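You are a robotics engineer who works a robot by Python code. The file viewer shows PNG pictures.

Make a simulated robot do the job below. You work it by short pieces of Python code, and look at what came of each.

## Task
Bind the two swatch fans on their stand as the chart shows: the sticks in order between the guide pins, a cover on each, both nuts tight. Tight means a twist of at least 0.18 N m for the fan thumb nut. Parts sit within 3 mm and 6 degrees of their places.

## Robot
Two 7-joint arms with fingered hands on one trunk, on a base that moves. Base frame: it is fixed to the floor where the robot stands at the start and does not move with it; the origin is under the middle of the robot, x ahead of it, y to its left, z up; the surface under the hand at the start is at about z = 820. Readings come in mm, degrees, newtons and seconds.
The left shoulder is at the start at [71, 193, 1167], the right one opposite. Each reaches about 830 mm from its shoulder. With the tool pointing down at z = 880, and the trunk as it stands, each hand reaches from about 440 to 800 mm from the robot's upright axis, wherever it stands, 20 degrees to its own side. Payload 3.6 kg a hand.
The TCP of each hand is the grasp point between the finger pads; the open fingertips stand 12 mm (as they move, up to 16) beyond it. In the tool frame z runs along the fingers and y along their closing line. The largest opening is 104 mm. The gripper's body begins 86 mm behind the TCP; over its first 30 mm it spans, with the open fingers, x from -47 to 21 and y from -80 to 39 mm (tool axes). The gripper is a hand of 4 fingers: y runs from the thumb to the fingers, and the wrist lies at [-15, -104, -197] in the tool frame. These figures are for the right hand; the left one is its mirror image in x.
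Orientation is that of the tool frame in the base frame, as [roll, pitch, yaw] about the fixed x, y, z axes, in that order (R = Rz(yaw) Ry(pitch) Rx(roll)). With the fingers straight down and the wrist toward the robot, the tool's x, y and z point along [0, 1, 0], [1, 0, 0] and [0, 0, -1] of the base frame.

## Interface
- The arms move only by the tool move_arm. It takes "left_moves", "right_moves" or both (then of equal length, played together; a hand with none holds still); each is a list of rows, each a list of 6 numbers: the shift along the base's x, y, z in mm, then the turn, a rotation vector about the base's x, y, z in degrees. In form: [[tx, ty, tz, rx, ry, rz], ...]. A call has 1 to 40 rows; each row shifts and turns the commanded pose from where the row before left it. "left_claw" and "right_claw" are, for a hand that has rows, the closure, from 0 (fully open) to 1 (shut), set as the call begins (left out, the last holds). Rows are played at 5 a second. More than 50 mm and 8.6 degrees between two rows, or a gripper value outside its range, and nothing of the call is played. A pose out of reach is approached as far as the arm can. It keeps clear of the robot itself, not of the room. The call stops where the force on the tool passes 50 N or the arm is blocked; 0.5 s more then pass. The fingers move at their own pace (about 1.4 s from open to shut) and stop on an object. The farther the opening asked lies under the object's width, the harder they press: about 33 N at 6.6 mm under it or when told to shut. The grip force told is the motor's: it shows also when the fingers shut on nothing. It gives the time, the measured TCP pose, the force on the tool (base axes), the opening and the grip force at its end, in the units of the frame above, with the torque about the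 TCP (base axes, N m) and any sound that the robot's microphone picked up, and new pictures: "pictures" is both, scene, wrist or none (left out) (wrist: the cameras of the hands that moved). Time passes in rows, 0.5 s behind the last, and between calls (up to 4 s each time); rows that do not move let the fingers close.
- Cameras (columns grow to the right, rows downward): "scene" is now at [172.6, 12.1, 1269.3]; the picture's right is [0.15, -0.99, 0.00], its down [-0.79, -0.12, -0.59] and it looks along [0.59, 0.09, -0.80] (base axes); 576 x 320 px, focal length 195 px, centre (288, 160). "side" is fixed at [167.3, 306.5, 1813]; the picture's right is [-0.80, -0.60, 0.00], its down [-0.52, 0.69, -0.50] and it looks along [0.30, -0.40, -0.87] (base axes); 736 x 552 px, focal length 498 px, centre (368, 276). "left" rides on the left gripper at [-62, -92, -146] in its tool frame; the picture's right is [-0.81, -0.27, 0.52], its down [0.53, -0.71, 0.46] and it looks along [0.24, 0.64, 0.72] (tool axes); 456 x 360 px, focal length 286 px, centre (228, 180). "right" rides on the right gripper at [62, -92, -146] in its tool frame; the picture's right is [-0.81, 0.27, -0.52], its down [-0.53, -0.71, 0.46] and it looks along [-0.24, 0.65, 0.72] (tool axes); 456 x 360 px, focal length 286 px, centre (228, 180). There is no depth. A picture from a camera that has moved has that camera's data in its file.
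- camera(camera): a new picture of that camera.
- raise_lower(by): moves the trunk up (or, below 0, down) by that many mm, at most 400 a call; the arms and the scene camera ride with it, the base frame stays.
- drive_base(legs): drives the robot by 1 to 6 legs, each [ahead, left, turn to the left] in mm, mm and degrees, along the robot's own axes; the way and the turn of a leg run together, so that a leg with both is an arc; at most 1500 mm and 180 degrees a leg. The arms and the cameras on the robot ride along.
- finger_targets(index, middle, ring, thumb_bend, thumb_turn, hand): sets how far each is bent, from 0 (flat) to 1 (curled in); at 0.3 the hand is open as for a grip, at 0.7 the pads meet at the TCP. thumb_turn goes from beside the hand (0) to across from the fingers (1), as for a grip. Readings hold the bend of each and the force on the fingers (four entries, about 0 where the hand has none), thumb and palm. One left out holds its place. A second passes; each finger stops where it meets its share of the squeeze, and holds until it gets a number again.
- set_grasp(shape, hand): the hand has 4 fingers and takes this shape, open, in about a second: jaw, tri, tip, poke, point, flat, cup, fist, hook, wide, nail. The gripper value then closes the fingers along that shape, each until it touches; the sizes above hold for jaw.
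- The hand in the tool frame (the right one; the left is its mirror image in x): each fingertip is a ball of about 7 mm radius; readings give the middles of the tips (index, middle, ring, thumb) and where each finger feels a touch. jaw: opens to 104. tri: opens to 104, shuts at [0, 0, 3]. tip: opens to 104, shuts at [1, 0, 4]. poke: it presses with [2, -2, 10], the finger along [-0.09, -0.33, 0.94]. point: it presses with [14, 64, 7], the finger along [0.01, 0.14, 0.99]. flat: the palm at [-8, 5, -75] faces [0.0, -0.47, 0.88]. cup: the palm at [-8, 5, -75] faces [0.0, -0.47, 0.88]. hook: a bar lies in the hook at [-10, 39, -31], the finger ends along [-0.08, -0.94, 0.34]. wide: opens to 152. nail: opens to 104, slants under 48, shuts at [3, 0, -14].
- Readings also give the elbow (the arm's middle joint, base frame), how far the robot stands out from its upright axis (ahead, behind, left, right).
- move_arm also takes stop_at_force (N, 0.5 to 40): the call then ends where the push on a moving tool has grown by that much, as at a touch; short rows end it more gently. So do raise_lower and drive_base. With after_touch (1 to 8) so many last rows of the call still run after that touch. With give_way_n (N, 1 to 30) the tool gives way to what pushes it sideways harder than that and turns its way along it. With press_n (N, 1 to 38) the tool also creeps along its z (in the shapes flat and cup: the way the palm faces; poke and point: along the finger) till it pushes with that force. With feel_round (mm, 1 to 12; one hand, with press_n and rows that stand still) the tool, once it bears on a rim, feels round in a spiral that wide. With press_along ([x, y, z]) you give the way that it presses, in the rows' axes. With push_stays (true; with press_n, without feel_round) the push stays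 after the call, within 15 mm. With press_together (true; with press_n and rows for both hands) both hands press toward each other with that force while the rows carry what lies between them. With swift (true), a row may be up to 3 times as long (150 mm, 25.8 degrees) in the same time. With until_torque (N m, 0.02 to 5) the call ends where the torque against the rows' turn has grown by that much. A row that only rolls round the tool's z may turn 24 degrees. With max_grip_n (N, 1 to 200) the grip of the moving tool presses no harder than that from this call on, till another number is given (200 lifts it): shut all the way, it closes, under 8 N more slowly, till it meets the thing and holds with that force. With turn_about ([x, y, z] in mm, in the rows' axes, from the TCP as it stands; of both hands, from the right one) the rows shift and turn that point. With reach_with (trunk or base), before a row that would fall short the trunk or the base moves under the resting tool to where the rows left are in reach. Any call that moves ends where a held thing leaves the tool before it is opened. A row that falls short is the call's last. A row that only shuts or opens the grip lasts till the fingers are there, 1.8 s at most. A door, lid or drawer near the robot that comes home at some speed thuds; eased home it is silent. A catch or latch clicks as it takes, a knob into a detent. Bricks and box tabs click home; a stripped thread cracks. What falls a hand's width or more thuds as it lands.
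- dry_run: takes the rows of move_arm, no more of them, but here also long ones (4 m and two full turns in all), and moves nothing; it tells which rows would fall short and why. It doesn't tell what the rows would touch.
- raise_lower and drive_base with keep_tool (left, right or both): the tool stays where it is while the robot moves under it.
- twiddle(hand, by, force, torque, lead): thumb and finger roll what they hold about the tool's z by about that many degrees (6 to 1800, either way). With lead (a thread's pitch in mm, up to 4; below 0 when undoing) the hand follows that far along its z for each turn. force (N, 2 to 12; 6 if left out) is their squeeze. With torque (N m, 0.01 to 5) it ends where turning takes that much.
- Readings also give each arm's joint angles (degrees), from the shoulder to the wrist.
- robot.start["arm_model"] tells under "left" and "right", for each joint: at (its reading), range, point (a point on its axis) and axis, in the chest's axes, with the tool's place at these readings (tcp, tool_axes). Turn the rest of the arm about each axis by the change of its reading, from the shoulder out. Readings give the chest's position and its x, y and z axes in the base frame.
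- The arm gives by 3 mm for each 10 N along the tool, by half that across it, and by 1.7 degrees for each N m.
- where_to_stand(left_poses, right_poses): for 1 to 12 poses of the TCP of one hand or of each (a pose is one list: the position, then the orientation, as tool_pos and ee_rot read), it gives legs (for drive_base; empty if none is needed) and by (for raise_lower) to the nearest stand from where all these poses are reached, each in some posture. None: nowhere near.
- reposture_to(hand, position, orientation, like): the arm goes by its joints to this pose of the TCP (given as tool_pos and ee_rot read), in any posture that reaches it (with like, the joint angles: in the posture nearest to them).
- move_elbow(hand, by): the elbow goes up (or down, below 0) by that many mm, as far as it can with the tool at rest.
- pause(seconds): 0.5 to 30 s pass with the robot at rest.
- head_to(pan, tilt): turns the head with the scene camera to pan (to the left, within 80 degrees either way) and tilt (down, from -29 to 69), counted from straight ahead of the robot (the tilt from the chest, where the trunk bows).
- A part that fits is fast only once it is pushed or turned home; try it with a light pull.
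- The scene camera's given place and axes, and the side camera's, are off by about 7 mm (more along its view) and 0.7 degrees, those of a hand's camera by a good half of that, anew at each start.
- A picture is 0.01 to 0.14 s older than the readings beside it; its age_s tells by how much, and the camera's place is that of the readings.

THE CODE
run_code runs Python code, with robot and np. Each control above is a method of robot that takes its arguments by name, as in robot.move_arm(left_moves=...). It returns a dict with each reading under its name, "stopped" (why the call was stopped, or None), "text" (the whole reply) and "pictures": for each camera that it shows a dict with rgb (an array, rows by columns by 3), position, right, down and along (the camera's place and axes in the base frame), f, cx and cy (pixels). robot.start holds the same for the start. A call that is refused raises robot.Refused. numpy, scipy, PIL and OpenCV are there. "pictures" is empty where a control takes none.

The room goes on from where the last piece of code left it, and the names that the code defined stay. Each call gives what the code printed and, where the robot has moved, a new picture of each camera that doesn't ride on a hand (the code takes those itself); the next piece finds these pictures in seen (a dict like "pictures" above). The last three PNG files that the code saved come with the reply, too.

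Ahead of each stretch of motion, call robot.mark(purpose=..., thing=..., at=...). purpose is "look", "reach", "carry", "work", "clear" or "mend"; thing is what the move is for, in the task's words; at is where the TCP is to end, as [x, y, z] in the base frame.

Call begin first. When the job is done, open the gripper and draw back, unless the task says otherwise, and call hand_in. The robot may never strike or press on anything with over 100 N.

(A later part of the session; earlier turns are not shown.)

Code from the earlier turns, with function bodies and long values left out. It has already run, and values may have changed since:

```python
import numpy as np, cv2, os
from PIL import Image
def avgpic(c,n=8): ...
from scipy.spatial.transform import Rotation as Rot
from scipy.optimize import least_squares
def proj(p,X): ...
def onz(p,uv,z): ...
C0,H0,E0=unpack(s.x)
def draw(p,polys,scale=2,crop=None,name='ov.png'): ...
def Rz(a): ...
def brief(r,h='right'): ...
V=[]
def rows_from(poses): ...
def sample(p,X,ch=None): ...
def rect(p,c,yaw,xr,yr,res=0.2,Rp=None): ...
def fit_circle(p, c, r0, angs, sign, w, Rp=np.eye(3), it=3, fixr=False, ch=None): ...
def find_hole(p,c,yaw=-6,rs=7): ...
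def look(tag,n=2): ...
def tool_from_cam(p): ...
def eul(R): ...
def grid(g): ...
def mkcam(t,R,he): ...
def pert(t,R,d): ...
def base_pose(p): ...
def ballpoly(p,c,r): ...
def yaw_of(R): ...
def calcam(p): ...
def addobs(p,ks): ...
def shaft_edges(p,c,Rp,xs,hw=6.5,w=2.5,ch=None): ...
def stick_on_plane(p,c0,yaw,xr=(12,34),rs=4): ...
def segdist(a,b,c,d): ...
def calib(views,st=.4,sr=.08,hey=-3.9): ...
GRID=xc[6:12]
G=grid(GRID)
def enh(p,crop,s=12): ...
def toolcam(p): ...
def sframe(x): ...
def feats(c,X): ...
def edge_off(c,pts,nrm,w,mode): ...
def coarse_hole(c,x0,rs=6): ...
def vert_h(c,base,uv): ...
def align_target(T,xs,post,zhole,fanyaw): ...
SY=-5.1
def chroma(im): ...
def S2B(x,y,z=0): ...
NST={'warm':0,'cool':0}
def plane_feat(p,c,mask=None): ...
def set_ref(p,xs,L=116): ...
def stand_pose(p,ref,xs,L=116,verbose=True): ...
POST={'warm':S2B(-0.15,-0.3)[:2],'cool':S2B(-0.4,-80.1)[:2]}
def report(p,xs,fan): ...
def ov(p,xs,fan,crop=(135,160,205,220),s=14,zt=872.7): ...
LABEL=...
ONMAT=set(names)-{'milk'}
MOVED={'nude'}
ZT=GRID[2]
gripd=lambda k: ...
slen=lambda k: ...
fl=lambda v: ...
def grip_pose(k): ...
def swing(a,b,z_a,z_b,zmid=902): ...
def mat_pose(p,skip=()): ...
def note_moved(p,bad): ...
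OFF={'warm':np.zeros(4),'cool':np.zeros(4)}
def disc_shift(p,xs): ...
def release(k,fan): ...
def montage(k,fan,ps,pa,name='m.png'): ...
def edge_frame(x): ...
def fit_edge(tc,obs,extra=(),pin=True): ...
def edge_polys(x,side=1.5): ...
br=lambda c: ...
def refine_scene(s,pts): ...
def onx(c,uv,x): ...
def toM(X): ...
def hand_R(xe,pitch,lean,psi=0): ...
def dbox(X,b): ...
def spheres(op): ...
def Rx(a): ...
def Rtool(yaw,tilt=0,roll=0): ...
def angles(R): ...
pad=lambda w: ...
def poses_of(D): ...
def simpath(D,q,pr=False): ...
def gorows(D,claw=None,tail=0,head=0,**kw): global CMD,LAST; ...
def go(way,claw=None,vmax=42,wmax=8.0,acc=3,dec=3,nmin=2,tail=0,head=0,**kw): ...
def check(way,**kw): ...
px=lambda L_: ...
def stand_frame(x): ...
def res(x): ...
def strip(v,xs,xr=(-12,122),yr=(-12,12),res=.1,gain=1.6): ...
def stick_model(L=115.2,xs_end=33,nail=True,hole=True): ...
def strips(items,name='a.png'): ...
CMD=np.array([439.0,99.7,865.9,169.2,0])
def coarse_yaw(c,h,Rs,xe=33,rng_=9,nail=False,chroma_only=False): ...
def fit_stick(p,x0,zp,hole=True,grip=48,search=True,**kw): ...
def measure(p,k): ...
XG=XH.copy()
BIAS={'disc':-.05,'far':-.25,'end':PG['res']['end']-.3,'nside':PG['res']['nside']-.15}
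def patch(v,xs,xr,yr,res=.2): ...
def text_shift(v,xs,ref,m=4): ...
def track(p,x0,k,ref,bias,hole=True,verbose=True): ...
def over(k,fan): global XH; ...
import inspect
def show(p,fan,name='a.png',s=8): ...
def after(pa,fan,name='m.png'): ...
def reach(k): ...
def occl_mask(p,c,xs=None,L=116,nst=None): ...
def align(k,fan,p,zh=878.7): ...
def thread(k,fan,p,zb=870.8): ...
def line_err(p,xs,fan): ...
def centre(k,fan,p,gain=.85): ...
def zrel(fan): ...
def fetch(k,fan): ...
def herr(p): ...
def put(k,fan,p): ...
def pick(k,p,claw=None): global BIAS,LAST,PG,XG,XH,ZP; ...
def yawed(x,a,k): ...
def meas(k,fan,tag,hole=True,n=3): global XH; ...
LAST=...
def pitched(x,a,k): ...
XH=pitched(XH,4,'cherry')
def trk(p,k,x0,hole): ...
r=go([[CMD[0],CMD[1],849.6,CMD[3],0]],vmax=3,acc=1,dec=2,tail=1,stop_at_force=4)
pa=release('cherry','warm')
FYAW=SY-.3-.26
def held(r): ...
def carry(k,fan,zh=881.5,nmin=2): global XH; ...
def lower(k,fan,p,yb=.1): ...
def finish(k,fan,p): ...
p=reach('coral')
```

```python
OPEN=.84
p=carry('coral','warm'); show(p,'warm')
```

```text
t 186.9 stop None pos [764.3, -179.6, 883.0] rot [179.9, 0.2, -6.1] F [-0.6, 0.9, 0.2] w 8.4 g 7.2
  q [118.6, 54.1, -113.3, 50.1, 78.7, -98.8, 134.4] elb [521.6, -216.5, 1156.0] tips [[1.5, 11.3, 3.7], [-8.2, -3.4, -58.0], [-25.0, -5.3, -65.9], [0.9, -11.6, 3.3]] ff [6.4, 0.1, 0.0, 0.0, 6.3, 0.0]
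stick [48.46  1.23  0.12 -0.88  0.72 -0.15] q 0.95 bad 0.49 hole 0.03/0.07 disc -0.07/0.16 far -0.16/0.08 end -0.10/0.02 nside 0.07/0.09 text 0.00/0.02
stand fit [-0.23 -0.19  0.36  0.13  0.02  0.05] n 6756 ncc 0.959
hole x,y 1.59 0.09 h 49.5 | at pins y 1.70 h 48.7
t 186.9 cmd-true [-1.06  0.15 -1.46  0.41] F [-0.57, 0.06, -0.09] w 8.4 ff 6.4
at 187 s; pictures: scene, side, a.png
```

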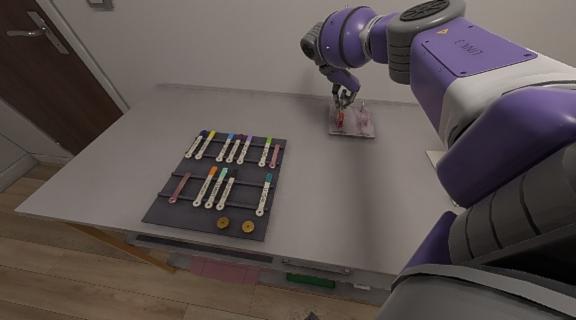

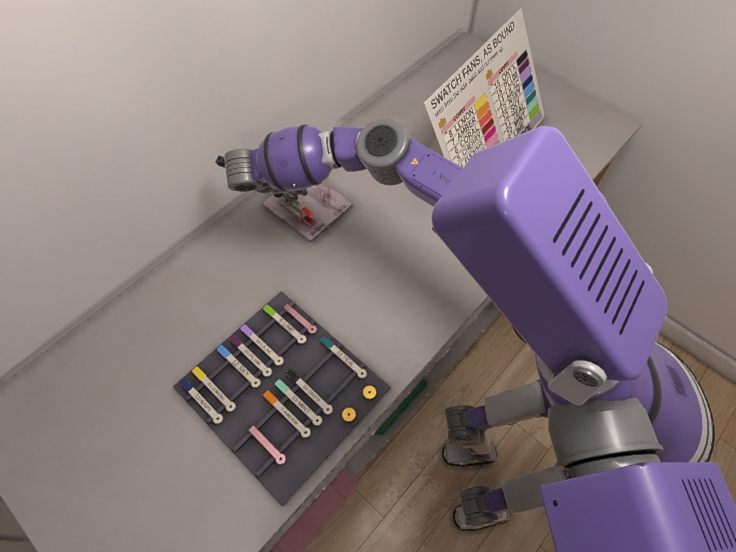

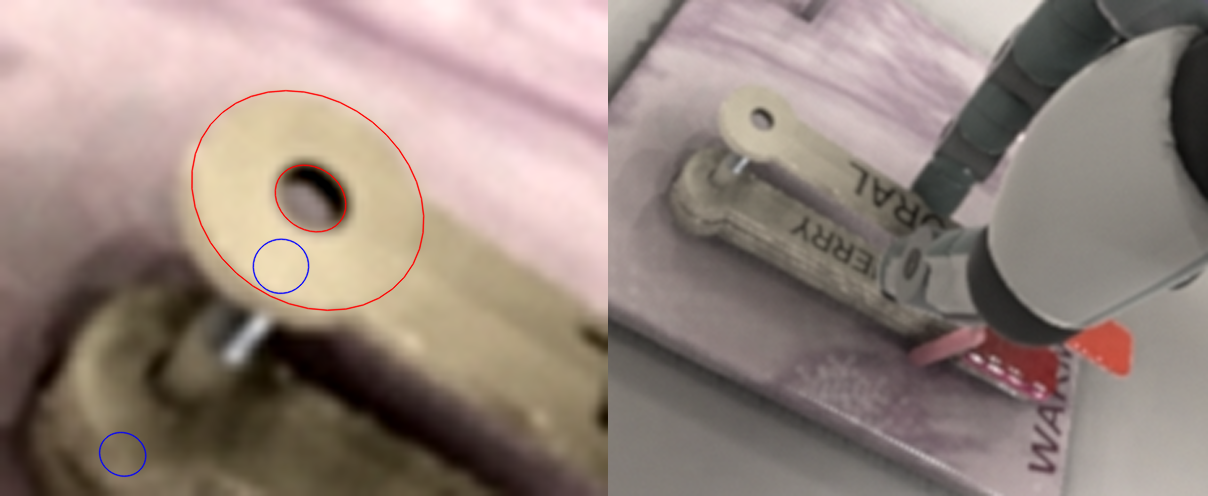

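```python
pa=put('coral','warm',p)
```

```text
corr [-1.72 -0.94 -4.27  1.2   0.  ]
stick [48.46  1.17  0.04 -0.83  0.81 -0.11] q 0.95 bad 0.45 hole 0.02/0.07 disc -0.05/0.15 far -0.15/0.06 end -0.04/0.03 nside 0.11/0.09 text 0.00/0.03
stand fit [0.28 0.45 1.59 0.16 0.02 0.02] n 6779 ncc 0.955
hole x,y -0.70 -0.25 h 45.9 | at pins y -0.09 h 44.9
t 188.0 cmd-true [-0.35  0.25 -1.99  0.57] F [0.21, 0.09, -0.22] w 8.4 ff 6.4
corr [ 0.71  0.08 -8.6   0.12  0.  ]
stick [48.5   1.2   0.05 -0.89  0.77 -0.04] q 0.96 bad 0.34 disc -0.04/0.19 far -0.09/0.14 end -0.02/0.05 nside 0.06/0.10 text 0.01/0.01
stand fit [ 0.71  0.79  1.44  0.19  0.03 -0.02] n 6669 ncc 0.947
hole x,y 0.29 -0.28 h 37.5 | at pins y -0.69 h 36.7
t 189.5 cmd-true [-0.54  0.83 -2.31  0.2 ] F [0.23, -0.52, -0.39] w 8.4 ff 6.3
corr [-0.2   0.48 -2.   -0.26  0.  ]
stick [48.49  1.17  0.05 -0.84  0.78 -0.08] q 0.96 bad 0.38 disc -0.07/0.21 far -0.15/0.13 end -0.04/0.04 nside 0.11/0.09 text 0.01/0.01
stand fit [-0.26 -0.61  0.92  0.19  0.04 -0.03] n 6633 ncc 0.948
hole x,y 0.34 -0.35 h 35.7 | at pins y -0.16 h 34.8
t 190.4 cmd-true [-0.83  0.99 -2.45  0.44] F [0.05, 0.28, -0.18] w 8.4 ff 6.2
corr [-0.22  0.25 -1.    0.1   0.  ]
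t 192.6 stop None pos [762.5, -181.0, 854.1] rot [179.9, 0.1, -4.9] F [0.6, 0.8, 0.2] w 7.7 g 6.5
  q [116.6, 53.1, -116.5, 49.4, 81.0, -94.3, 135.0] elb [518.8, -211.8, 1146.6] tips [[1.5, 11.3, 3.7], [-8.2, -3.4, -58.0], [-25.0, -5.3, -65.9], [-0.1, -10.2, 2.6]] ff [6.2, 0.0, 0.0, 0.0, 6.1, 0.1]
stick [48.07  0.74  0.19 -0.57  0.61  0.03] q 0.98 bad 0.23 disc -0.00/0.12 far 0.12/0.07 end 0.03/0.10 nside 0.02/0.21 text -0.00/0.00
stand fit [ 0.53  0.5   0.28  0.24  0.05 -0.03] n 6435 ncc 0.935
hole x,y -0.13 0.55 h 20.6 | at pins y 0.36 h 19.9
t 192.6 cmd-true [-0.65  1.07 -2.27  0.53] F None w 7.7 ff 6.2
stand fit [-0.27  0.28  0.32  0.09  0.03 -0.01] n 6832 ncc 0.959
t 194.8 stop None pos [761.9, -181.2, 892.4] rot [179.9, 0.0, -4.9] F [0.1, 0.2, 0.0] w 13.9 g 0.0
  q [121.6, 55.6, -115.5, 53.6, 79.0, -99.3, 134.8] elb [519.8, -224.0, 1167.8] tips [[0.3, 15.3, 5.0], [-8.5, -3.8, -46.8], [-24.6, -7.6, -55.8], [-0.5, -15.9, 3.7]] ff [0.0, 0.0, 0.0, 0.0, 0.0, 0.0]
at 195 s; pictures: scene, side, a.png, m.png
```

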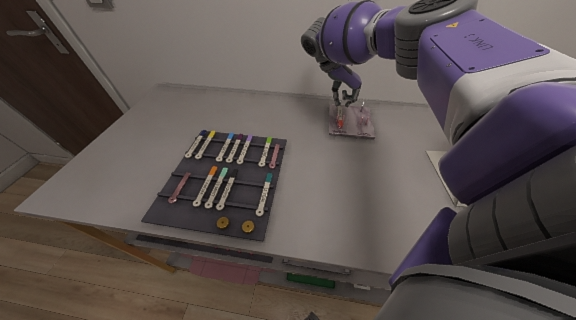

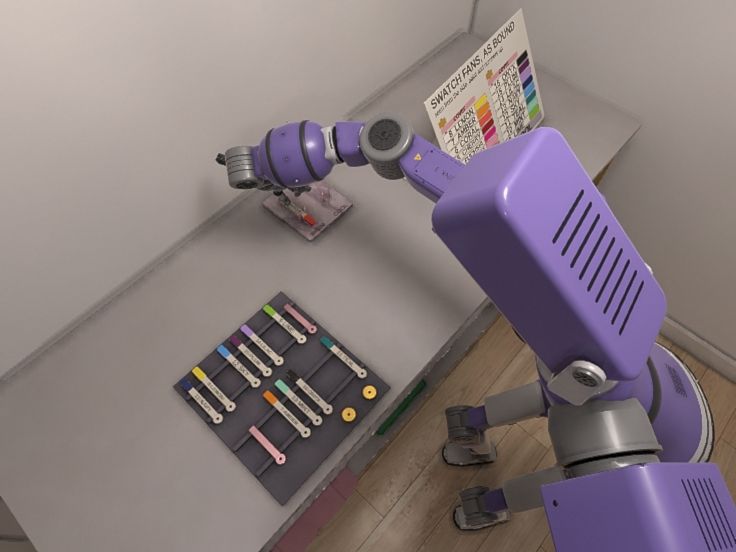

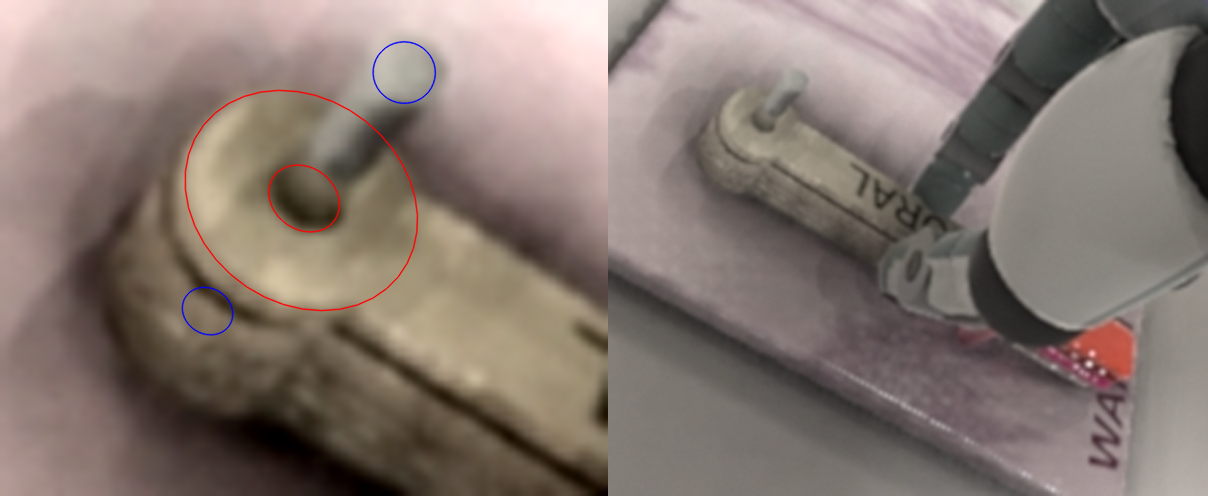

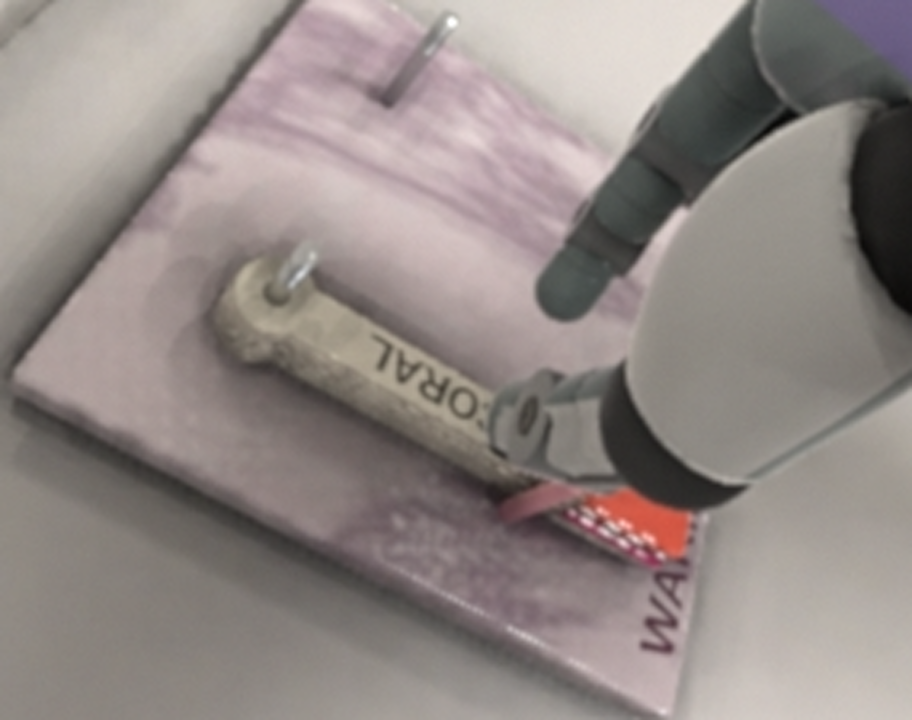

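```python
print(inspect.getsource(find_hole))
def stack_h(pa,fan):
    c=pa['cal']; out=[]
    a=np.radians(np.r_[np.arange(-60,-25,6.),np.arange(25,75,6.)]+FYAW); n=np.stack([np.cos(a),np.sin(a),0*a],1)
    im=rect(c,np.r_[POST[fan],832+3*NST[fan]],FYAW,(-125,20),(-22,22),.15); return im
im=stack_h(pa,'warm'); im=np.clip(im*1.4,0,255).astype(np.uint8).copy()
for y in (-6,6): im[int((22-y)/.15),::4]=(255,0,0)
cv2.circle(im,(int(125/.15),int(22/.15)),int(9/.15),(255,0,0),1); Image.fromarray(im).save('b.png')
OFF['warm']=np.array([-.6,.6,-1.7,.4])
p=fetch('amber','warm')
```

```text
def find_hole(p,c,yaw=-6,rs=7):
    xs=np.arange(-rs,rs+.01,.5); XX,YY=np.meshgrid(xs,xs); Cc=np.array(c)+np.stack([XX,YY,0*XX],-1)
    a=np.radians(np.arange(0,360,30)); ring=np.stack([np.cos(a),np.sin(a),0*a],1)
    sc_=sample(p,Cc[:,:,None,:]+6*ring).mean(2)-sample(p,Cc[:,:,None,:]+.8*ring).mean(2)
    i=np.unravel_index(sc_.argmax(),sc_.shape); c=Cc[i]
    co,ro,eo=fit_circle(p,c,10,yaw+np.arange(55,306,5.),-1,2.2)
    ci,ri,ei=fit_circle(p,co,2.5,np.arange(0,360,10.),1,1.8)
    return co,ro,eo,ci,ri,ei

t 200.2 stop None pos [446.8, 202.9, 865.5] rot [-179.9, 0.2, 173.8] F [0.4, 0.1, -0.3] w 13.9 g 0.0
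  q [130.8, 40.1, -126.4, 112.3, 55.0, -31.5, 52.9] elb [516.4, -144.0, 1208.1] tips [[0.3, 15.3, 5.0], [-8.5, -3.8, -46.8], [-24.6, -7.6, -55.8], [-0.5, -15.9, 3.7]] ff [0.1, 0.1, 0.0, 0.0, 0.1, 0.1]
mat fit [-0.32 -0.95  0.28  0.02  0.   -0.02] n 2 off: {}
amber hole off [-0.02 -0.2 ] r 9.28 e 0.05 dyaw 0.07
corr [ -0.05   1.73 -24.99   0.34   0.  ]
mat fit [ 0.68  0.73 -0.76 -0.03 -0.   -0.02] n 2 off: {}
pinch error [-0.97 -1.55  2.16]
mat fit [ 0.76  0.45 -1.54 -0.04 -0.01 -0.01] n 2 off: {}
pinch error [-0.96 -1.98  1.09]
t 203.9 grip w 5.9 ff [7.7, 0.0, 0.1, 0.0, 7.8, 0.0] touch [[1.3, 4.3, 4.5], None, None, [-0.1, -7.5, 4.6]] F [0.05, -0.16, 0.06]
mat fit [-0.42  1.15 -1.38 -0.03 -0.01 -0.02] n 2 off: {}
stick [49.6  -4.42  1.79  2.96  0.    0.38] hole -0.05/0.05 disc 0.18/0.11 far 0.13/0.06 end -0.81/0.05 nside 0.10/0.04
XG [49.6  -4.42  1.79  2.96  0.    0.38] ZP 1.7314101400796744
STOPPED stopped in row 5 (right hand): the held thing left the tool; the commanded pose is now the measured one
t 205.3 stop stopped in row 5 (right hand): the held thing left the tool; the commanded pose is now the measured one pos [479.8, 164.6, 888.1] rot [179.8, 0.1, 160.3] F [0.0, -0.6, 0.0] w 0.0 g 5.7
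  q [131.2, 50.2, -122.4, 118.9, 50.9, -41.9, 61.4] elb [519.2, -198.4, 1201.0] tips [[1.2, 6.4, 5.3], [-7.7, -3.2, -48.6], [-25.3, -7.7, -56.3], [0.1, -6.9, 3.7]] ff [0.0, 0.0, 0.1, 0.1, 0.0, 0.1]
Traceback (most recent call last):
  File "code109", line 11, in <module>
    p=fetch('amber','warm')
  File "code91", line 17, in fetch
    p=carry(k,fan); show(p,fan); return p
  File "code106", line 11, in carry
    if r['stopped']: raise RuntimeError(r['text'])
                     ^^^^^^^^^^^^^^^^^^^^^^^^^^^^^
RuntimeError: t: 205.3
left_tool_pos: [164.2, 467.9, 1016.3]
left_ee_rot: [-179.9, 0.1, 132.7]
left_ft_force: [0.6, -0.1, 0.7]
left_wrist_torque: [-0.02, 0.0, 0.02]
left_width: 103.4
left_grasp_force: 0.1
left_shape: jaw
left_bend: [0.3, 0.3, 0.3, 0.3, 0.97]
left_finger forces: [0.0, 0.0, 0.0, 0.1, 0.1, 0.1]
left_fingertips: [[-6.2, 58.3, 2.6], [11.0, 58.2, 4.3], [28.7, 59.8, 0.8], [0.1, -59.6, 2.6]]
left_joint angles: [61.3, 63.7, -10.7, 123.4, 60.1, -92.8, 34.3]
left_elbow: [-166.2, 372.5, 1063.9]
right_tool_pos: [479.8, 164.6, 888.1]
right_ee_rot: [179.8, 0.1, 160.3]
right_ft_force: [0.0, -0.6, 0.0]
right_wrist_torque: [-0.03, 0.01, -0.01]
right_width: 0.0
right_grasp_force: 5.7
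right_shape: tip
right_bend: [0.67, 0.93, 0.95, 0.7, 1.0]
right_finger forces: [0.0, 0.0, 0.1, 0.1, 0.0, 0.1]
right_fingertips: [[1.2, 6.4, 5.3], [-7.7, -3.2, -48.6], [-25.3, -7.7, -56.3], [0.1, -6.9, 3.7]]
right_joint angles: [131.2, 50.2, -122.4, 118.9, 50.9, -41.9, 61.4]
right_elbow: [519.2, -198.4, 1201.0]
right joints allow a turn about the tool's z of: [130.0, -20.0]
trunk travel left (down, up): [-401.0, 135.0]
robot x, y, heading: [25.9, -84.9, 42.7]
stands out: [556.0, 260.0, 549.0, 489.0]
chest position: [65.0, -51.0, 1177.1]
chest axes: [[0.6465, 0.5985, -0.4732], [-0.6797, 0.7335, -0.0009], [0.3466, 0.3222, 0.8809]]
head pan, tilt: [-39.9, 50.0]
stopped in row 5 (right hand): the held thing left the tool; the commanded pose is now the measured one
at 205 s; pictures: scene, side, b.png
```

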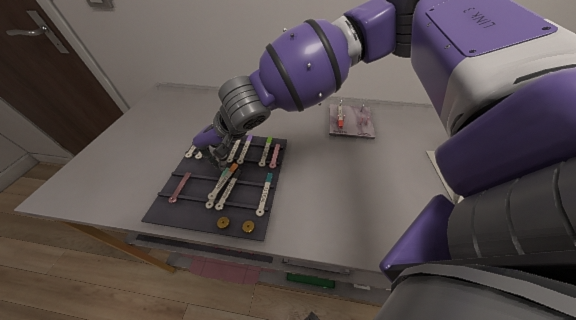

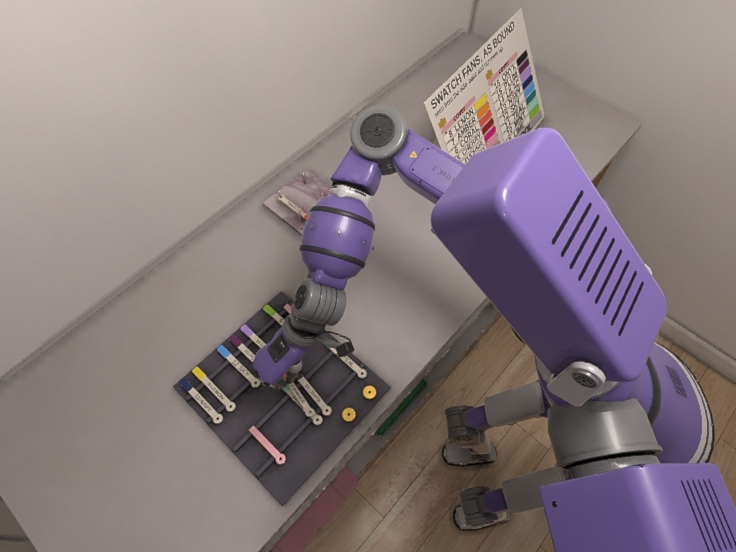

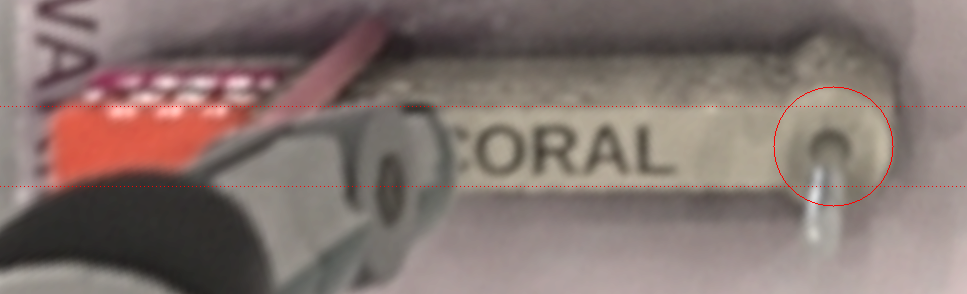

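```python
p=look('amber_drop',4); calcam(p)
Image.fromarray(cv2.resize(np.clip(p['f32']*1.25,0,255).astype(np.uint8),None,fx=2.6,fy=2.6,interpolation=cv2.INTER_CUBIC)).save('a.png')
sc=avgpic('scene',6); sd=avgpic('side',6)
Image.fromarray(np.hstack([cv2.resize(np.clip(sc['rgb'][150:230,180:280]*1.5,0,255).astype(np.uint8),None,fx=7,fy=7,interpolation=cv2.INTER_CUBIC),cv2.resize(np.clip(sd['rgb'][360:440,255:355]*1.5,0,255).astype(np.uint8),None,fx=7,fy=7,interpolation=cv2.INTER_CUBIC)])).save('b.png')
for v in V[-6:]: print(v['tag'],v['r']['right_tool_pos'],v['cmd'],v['T'][0],tool_from_cam(v)[0])
```

```text
scene noise 0.6634587
side noise 0.6746781
after_coral [761.9, -181.2, 892.4] [ 762.03 -180.04  892.     -4.42    0.  ] [ 761.4  -180.95  893.06] [ 760.22 -182.07  893.25]
hover_amber [446.8, 202.9, 865.5] [446.03 203.31 863.15 174.06   0.  ] [446.07 201.84 865.54] [444.68 201.83 864.9 ]
at_amber [446.4, 204.2, 839.6] [445.98 205.04 838.17 174.41   0.  ] [446.99 204.72 838.99] [445.06 202.87 839.98]
at_amber [446.2, 204.9, 841.3] [445.98 205.04 840.32 174.41   0.  ] [446.99 205.15 840.06] [445.17 203.62 842.06]
grip_amber [447.9, 204.1, 843.0] [445.98 205.04 841.42 174.41   0.  ] [446.94 204.95 841.68] [445.46 202.57 843.15]
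amber_drop [479.8, 164.6, 888.1] [479.24 164.   886.33 160.02   0.  ] [479.36 164.07 887.46] [477.6  162.48 886.51]
at 205 s; pictures: a.png, b.png
```

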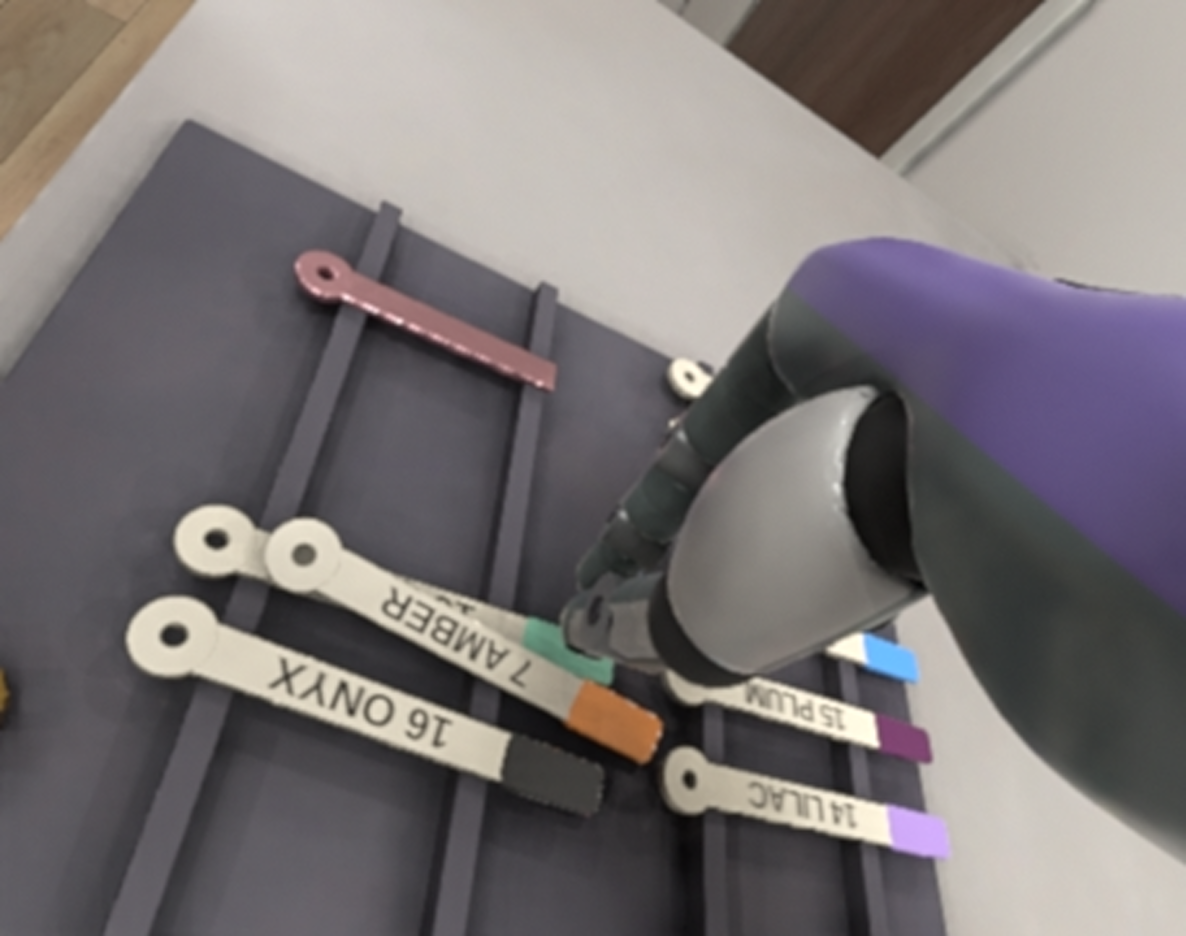

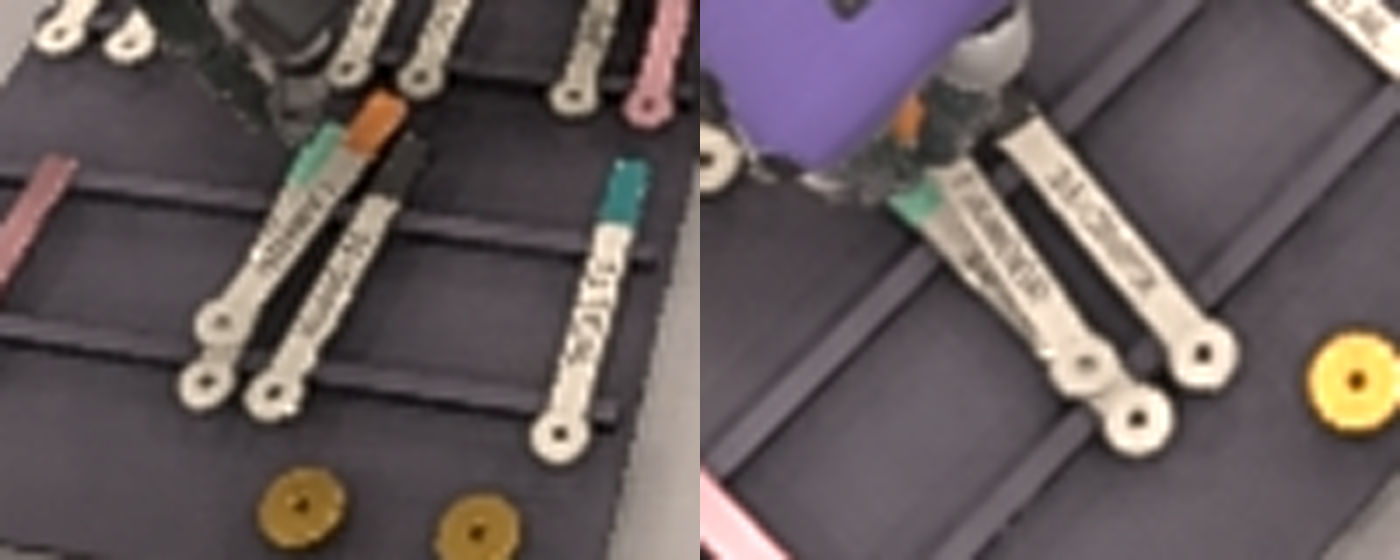

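```python
MOVED|={'mint'}; print(MOVED,ONMAT)
mat_pose(p); c=p['cal']
for k in ['mint','onyx','lilac','cover1','navy']:
    co,ro,eo,ci,ri,ei=find_hole(c,G[k],rs=5); print(k,co,(co-G[k])[:2],round(ro,2),round(eo,2),(ci-co)[:2])
O=G['mint']; ims=[]
for cam,z in [(c,842.0)]:
    im=rect(cam,np.r_[O[:2],z],GRID[3],(-20,170),(-60,75),.16); im=np.clip(im*1.25,0,255).astype(np.uint8).copy()
    for x in range(-20,171,10): cv2.line(im,(int((x+20)/.16),0),(int((x+20)/.16),im.shape[0]),(0,160,255) if x%50==0 else (60,110,150),1); cv2.putText(im,str(x),(int((x+20)/.16)+2,12),0,.4,(255,255,0),1)
    for y in range(-60,76,10): cv2.line(im,(0,int((75-y)/.16)),(im.shape[1],int((75-y)/.16)),(0,160,255) if y%50==0 else (60,110,150),1); cv2.putText(im,str(y),(2,int((75-y)/.16)-2),0,.4,(255,255,0),1)
    Image.fromarray(im).save('a.png')
```

```text
{'onyx', 'mint', 'lime', 'nude', 'sky', 'amber'} {'onyx', 'mint', 'cover2', 'lilac', 'plum', 'cover1', 'lemon', 'lime', 'sky', 'teal', 'navy'}
mat fit [-0.02 -1.28 -1.67  0.    0.02 -0.06] n 2 off: {}
mint [394.52 176.21 839.95] [ 0.12 -1.4 ] 9.29 0.05 [-0.17  0.03]
onyx [391.36 151.31 839.95] [0.26 5.55] 9.26 0.05 [-0.09  0.01]
lilac [535.14 130.85 839.95] [0.1  0.05] 9.37 0.11 [ 0.   -0.06]
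cover1 [404.28 273.11 839.95] [-0.05 -0.02] 9.5 0.12 [-0.29  0.19]
navy [551.3  289.63 839.95] [-0.3  -0.38] 9.44 0.11 [0.08 0.43]
at 205 s; pictures: a.png
```

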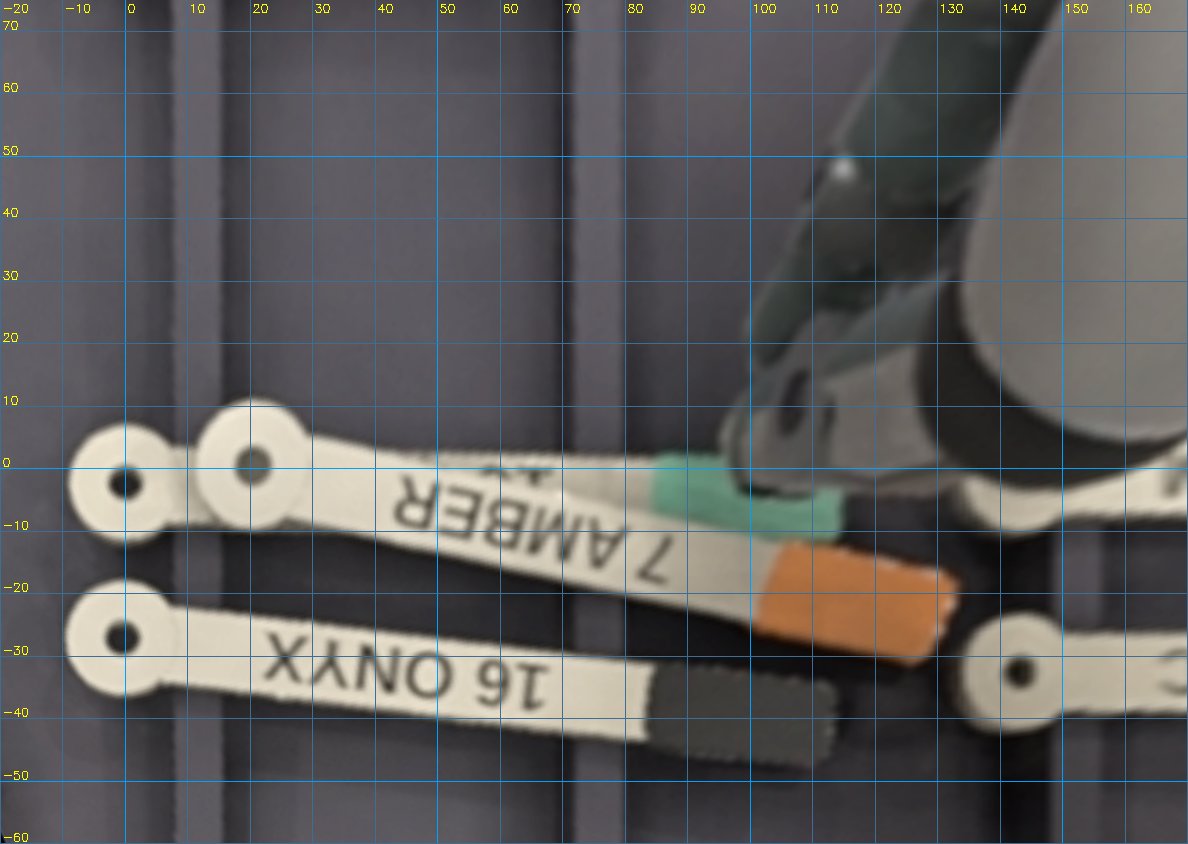

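```python
RG=Rz(GRID[3]); M2B=lambda x,y,z: np.r_[(np.r_[O[:2],0]+RG@[x,y,0])[:2],z]
B2M=lambda X: np.r_[(RG.T@(np.array(X)-np.r_[O[:2],0]))[:2],np.array(X)[2]]
def uv_of(x,y,z=842.): return proj(c,M2B(x,y,z))
# mint and onyx on their plane
def onm(x,y,z): return B2M(onz(c,uv_of(x,y),z))
print('mint hole',onm(0,-2.3,ZT),'mint far edge',onm(60,2.4,ZT),onm(90,2.2,ZT),'end',onm(114.8,-7,ZT),'onyx',onm(-.4,-27,ZT),onm(80,-31,ZT),onm(113.5,-36,ZT),onm(112,-47,ZT))
mh=onm(0,-2.3,ZT); mf=onm(60,2.4,ZT); myaw=np.arctan2(mf[1]-6.05-mh[1],mf[0]-mh[0]); print('mint yaw',np.degrees(myaw))
def amber_pose(v):
    x,y,yaw,roll=v; e=np.array([np.cos(myaw),np.sin(myaw),0]); P0=mh+6*np.array([e[1],-e[0],0]); Rr=Rot.from_rotvec(e*np.radians(roll)).as_matrix()
    return P0+Rr@(np.array([x,y,ZT+3])-P0), Rr@Rz(yaw)
pts=[((0,0,0),(20.5,.3)),((85,7,0),(105.3,-11.3)),((85,-7,0),(100.5,-25.5)),((115.2,0,0),(130.8,-24.3)),((0,9.05,0),(22.5,10.9))]
def rr(v):
    h,Rm=amber_pose(v); out=[]
    for P,q_ in pts: X=h+Rm@P; out+=list((proj(c,M2B(*X))-uv_of(*q_))/.7)
    s_=(82-(h+Rm@[0,-6,-3])[0])/Rm[0,0]; out.append(((h+Rm@[s_,-6,-3])[2]-837)/.2)
    return np.array(out)
s=least_squares(rr,[20,0,-12,14]); print(s.x,s.fun); h,Rm=amber_pose(s.x); print('hole',h,'nail',h+Rm@[108,0,-1.5],'end',h+Rm@[115.2,0,0],Rot.from_matrix(Rm).as_euler('ZYX',degrees=True))
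a=np.linspace(0,2*np.pi,40); n=np.stack([np.cos(a),np.sin(a),0*a],1)
outl=[2.75*n,9.05*n,np.array([[7,6,0],[85,6,0],[85,7,0],[115.2,7,0],[115.2,-7,0],[85,-7,0],[85,-6,0],[7,-6,0]])]
L_=[(np.array([M2B(*(h+Rm@P)) for P in o]),(255,0,0)) for o in outl]
A_=np.array(draw(c,L_,5,(55,185,275,310),None)); cs=dict(C0['side'],rgb=np.clip(sd['rgb']*1.4,0,255).astype(np.uint8)); B_=np.array(draw(cs,L_,9,(270,365,340,430),None))
Image.fromarray(A_).save('a.png'); Image.fromarray(B_).save('b.png')
```

```text
mint hole [ -0.03  -1.4  839.95] mint far edge [ 60.63   3.36 839.95] [ 90.96   3.15 839.95] end [116.03  -6.15 839.95] onyx [ -0.43 -26.37 839.95] [ 80.85 -30.41 839.95] [114.71 -35.47 839.95] [113.2  -46.59 839.95]
mint yaw -1.2262847572397013
[ 20.26   0.28 -11.82  17.78] [ 0.21 -0.3  -0.08 -0.74 -0.57 -0.45  0.03  0.65  0.2   0.91  0.09]
hole [ 20.23  -1.02 845.28] nail [125.97 -21.74 837.8 ] end [133.01 -23.61 838.82] [-11.32   3.22  17.49]
at 205 s; pictures: a.png, b.png
```

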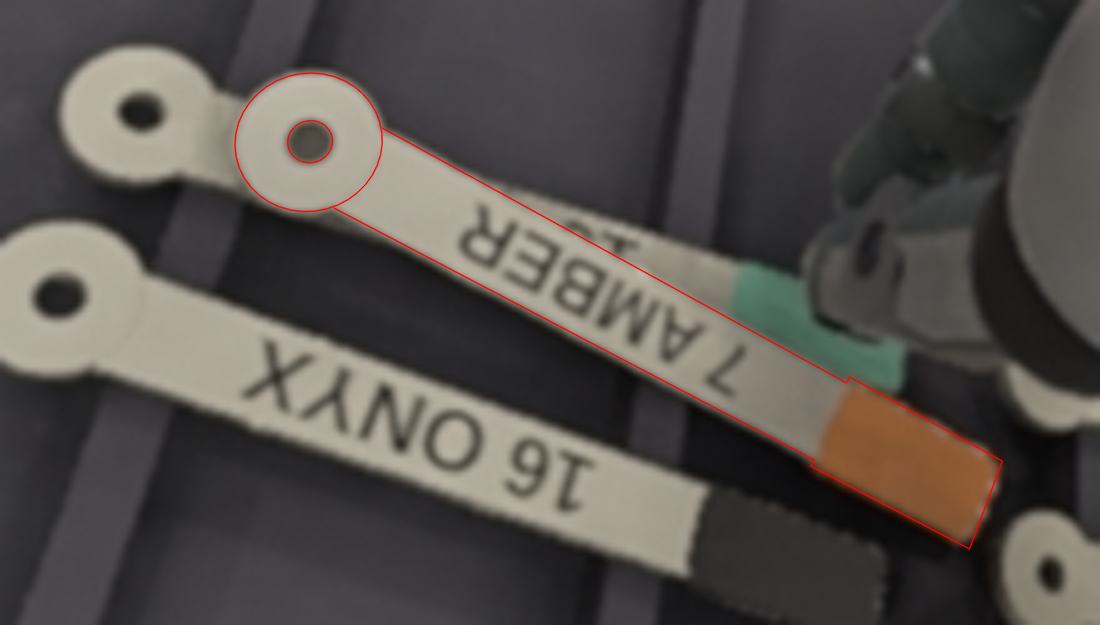

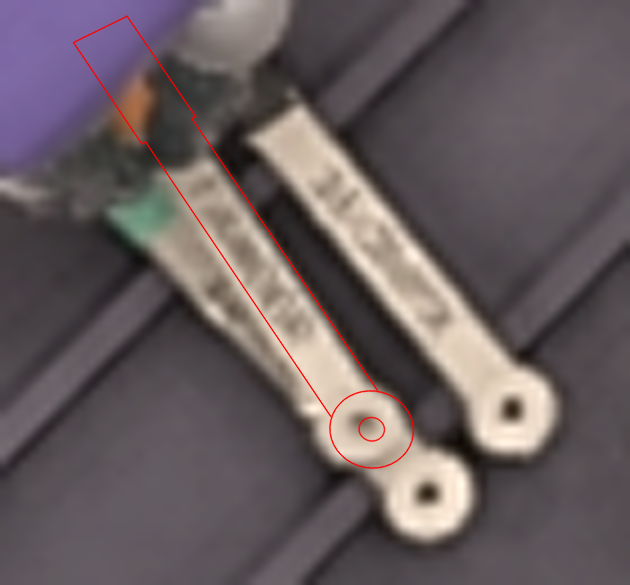

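```python
print(CMD)
def par(R,x0):
    s=least_squares(lambda v:Rot.from_matrix(Rtool(*v).T@R).as_rotvec(),x0); return s.x
def hand_R(yawg,roll): return RG@Rz(yawg)@Rot.from_euler('x',roll,degrees=True).as_matrix()@Rtool(180)
Rn=hand_R(-3.5,11); print(Rn, par(Rn,[170,0,0]))
print('plum',B2M(G['plum']),'lilac',B2M(G['lilac']),'amber slot',B2M(G['amber']))
C_=M2B(125.6,-21.7,837.8); PC=np.array([.6,0,3.0]); tn=C_-Rn@PC; print(tn)
hv=np.r_[tn-Rn[:,2]*20,par(Rn,[170,0,0])]; print(hv)
o=check([hv,np.r_[tn,hv[3:]]]); print(o[-1])
```

```text
[479.24 164.   886.33 160.02   0.  ]
[[-0.99  0.16  0.03]
 [ 0.16  0.97  0.19]
 [ 0.    0.19 -0.98]] [170.56   0.   -11.  ]
plum [144.73  -0.   839.95] lilac [144.73 -32.01 839.95] amber slot [ -0.    32.01 839.95]
[517.59 142.37 840.74]
[516.96 138.61 860.38 170.56   0.   -11.  ]
(array([ 120.83,   59.84, -122.97,  112.48,   36.27,  -19.37,   52.49]), np.float64(212.29028123366422), True, array([ 515.99, -249.7 , 1158.13]))
at 205 s; pictures: scene, side
```

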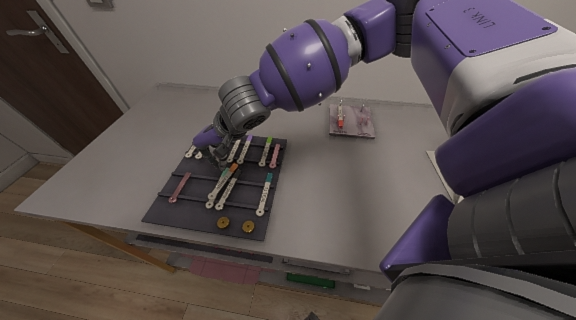

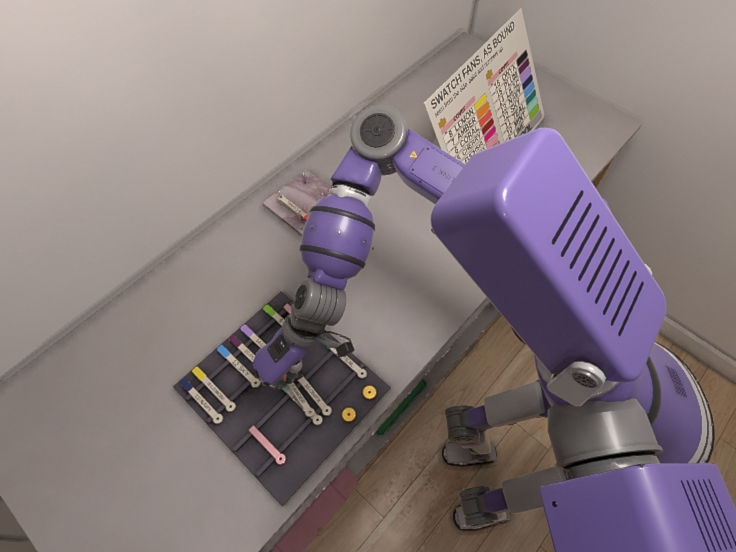

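```python
robot.mark(purpose='mend',thing=LABEL['amber'],at=fl(tn))
mid=(np.array(pad(CMD))+hv)/2; mid[2]=880
r=go([mid,hv+[0,1,-1.5,0,0,0]],claw=OPEN,vmax=14,wmax=4,acc=2,dec=3,tail=2); brief(r)
p=look('hover_amber2',3); mat_pose(p); c=p['cal']; print(CMD[:3]-p['T'][0], r['right_tool_pos'], tool_from_cam(p)[0])
def grid_pic(cam,z,xr=(-20,170),yr=(-60,75),res=.16,lines=()):
    im=rect(cam,np.r_[O[:2],z],GRID[3],xr,yr,res); im=np.clip(im*1.35,0,255).astype(np.uint8).copy()
    for x in range(xr[0],xr[1]+1,10): cv2.line(im,(int((x-xr[0])/res),0),(int((x-xr[0])/res),im.shape[0]),(60,110,150),1); cv2.putText(im,str(x),(int((x-xr[0])/res)+2,12),0,.4,(255,255,0),1)
    for y in range(yr[0],yr[1]+1,10): cv2.line(im,(0,int((yr[1]-y)/res)),(im.shape[1],int((yr[1]-y)/res)),(60,110,150),1); cv2.putText(im,str(y),(2,int((yr[1]-y)/res)-2),0,.4,(255,255,0),1)
    return im
Image.fromarray(grid_pic(c,ZT,(70,170),(-60,20),.1)).save('b.png')
cc=dict(c,rgb=np.clip(p['f32']*1.3,0,255).astype(np.uint8)); Image.fromarray(np.array(draw(cc,L_,3,(0,60,380,340),None))).save('a.png')
```

```text
t 207.1 stop None pos [516.5, 138.5, 859.7] rot [168.7, -0.2, 170.8] F [0.0, 0.4, -0.2] w 18.2 g 0.1
  q [125.0, 61.4, -125.0, 114.4, 41.1, -19.3, 48.8] elb [511.5, -257.9, 1170.7] tips [[1.5, 15.3, 4.0], [-7.4, -1.9, -47.0], [-25.6, -7.5, -55.3], [0.1, -16.4, 2.4]] ff [0.0, 0.0, 0.1, 0.0, 0.0, 0.1]
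mat fit [ 0.21 -0.01 -0.06 -0.   -0.   -0.01] n 1 off: {}
[ 0.23  1.43 -0.93] [516.5, 138.5, 859.7] [515.45 136.92 860.11]
at 207 s; pictures: scene, side, b.png, a.png
```

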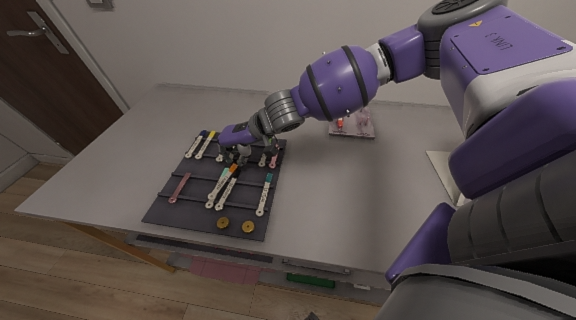

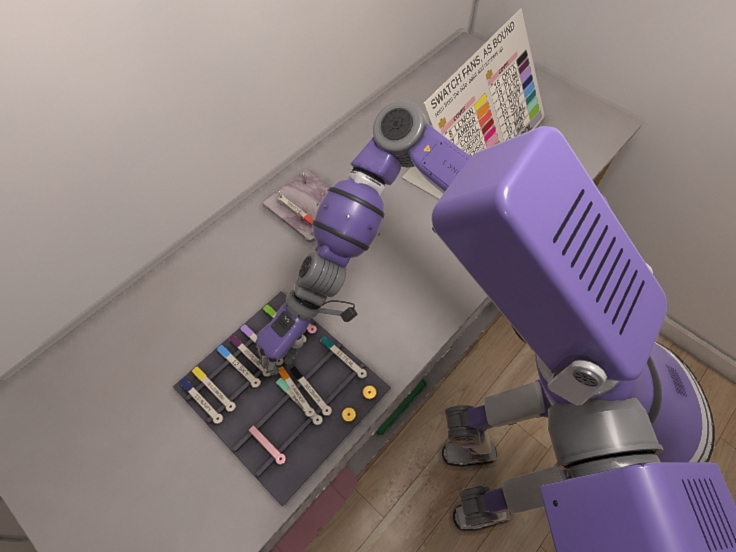

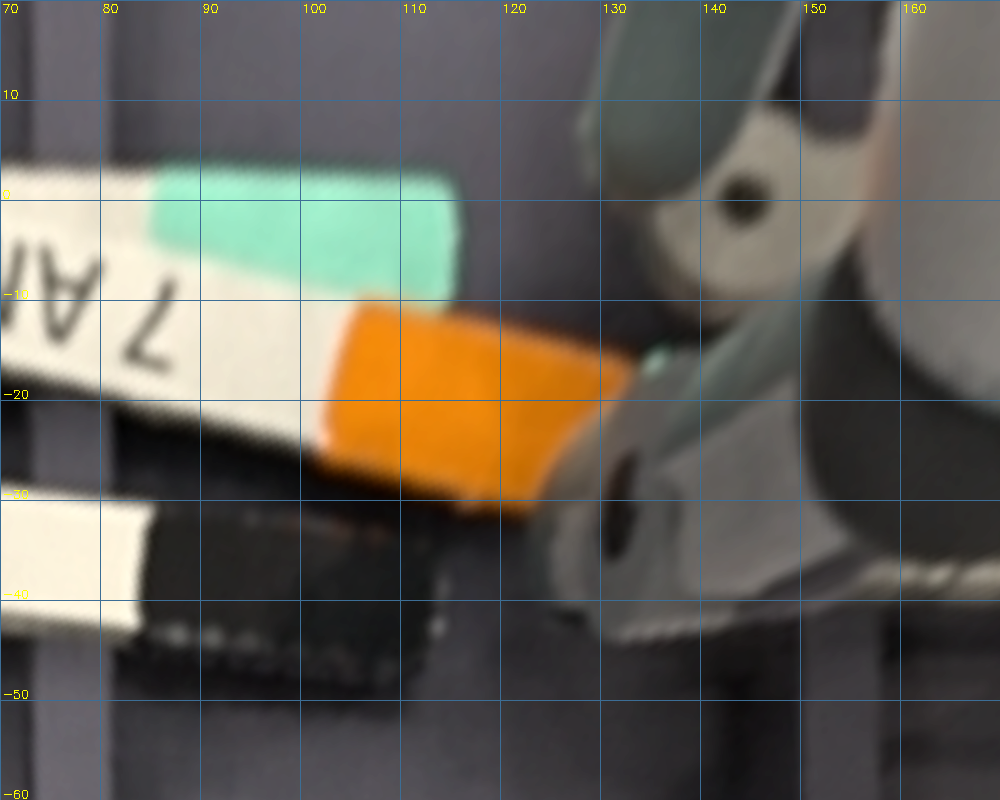

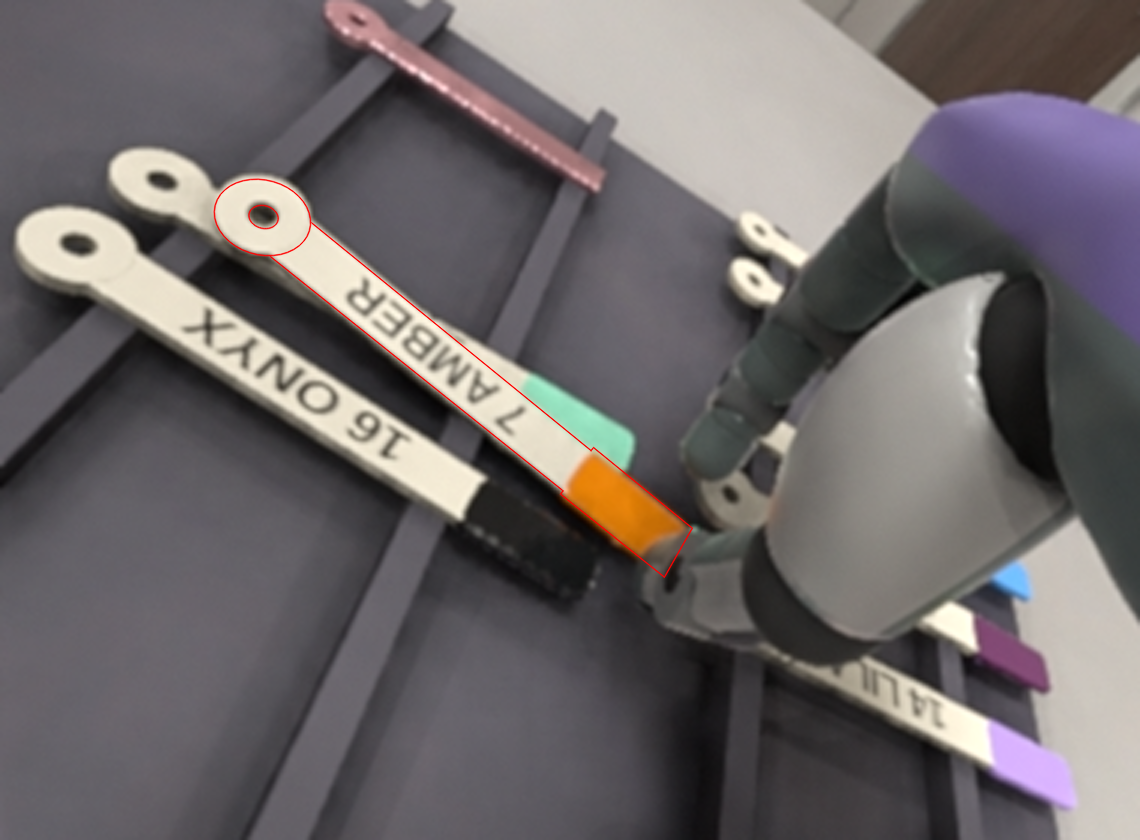

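```python
off=CMD[:3]-p['T'][0]; tg_=np.r_[tn+off+[0,0,-.2],CMD[3:]]
r=go([tg_],vmax=3.5,acc=1,dec=3,tail=1,stop_at_force=2); brief(r); print(r.get('right_touch'))
p=look('at_amber2',3); mat_pose(p); c=p['cal']; print(tn-p['T'][0], r['right_tool_pos'], tool_from_cam(p)[0])
cc=dict(c,rgb=np.clip(p['f32']*1.3,0,255).astype(np.uint8)); Image.fromarray(np.array(draw(cc,L_,3,(0,30,380,310),None))).save('a.png')
```

```text
STOPPED stopped in row 8 (right hand): the force on the tool changed by as much as was asked; the commanded pose now lies on the row's line, as far along as the tool got
t 209.3 stop stopped in row 8 (right hand): the force on the tool changed by as much as was asked; the commanded pose now lies on the row's line, as far along as the tool got pos [517.7, 143.6, 842.0] rot [168.7, -0.2, 170.7] F [0.2, 0.4, -0.5] w 18.1 g 0.0
  q [119.7, 60.0, -121.9, 111.9, 37.2, -18.9, 51.0] elb [514.1, -251.0, 1156.4] tips [[1.5, 15.3, 4.0], [-7.4, -1.9, -47.0], [-25.6, -7.5, -55.3], [0.1, -16.4, 2.4]] ff [0.0, 0.0, 0.0, 0.1, 0.4, 0.0]
None
mat fit [-0.39 -0.19 -0.29 -0.01 -0.01  0.02] n 1 off: {}
[ 0.42 -0.72 -0.53] [517.7, 143.6, 842.0] [516.23 142.   840.91]
at 209 s; pictures: scene, side, a.png
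```

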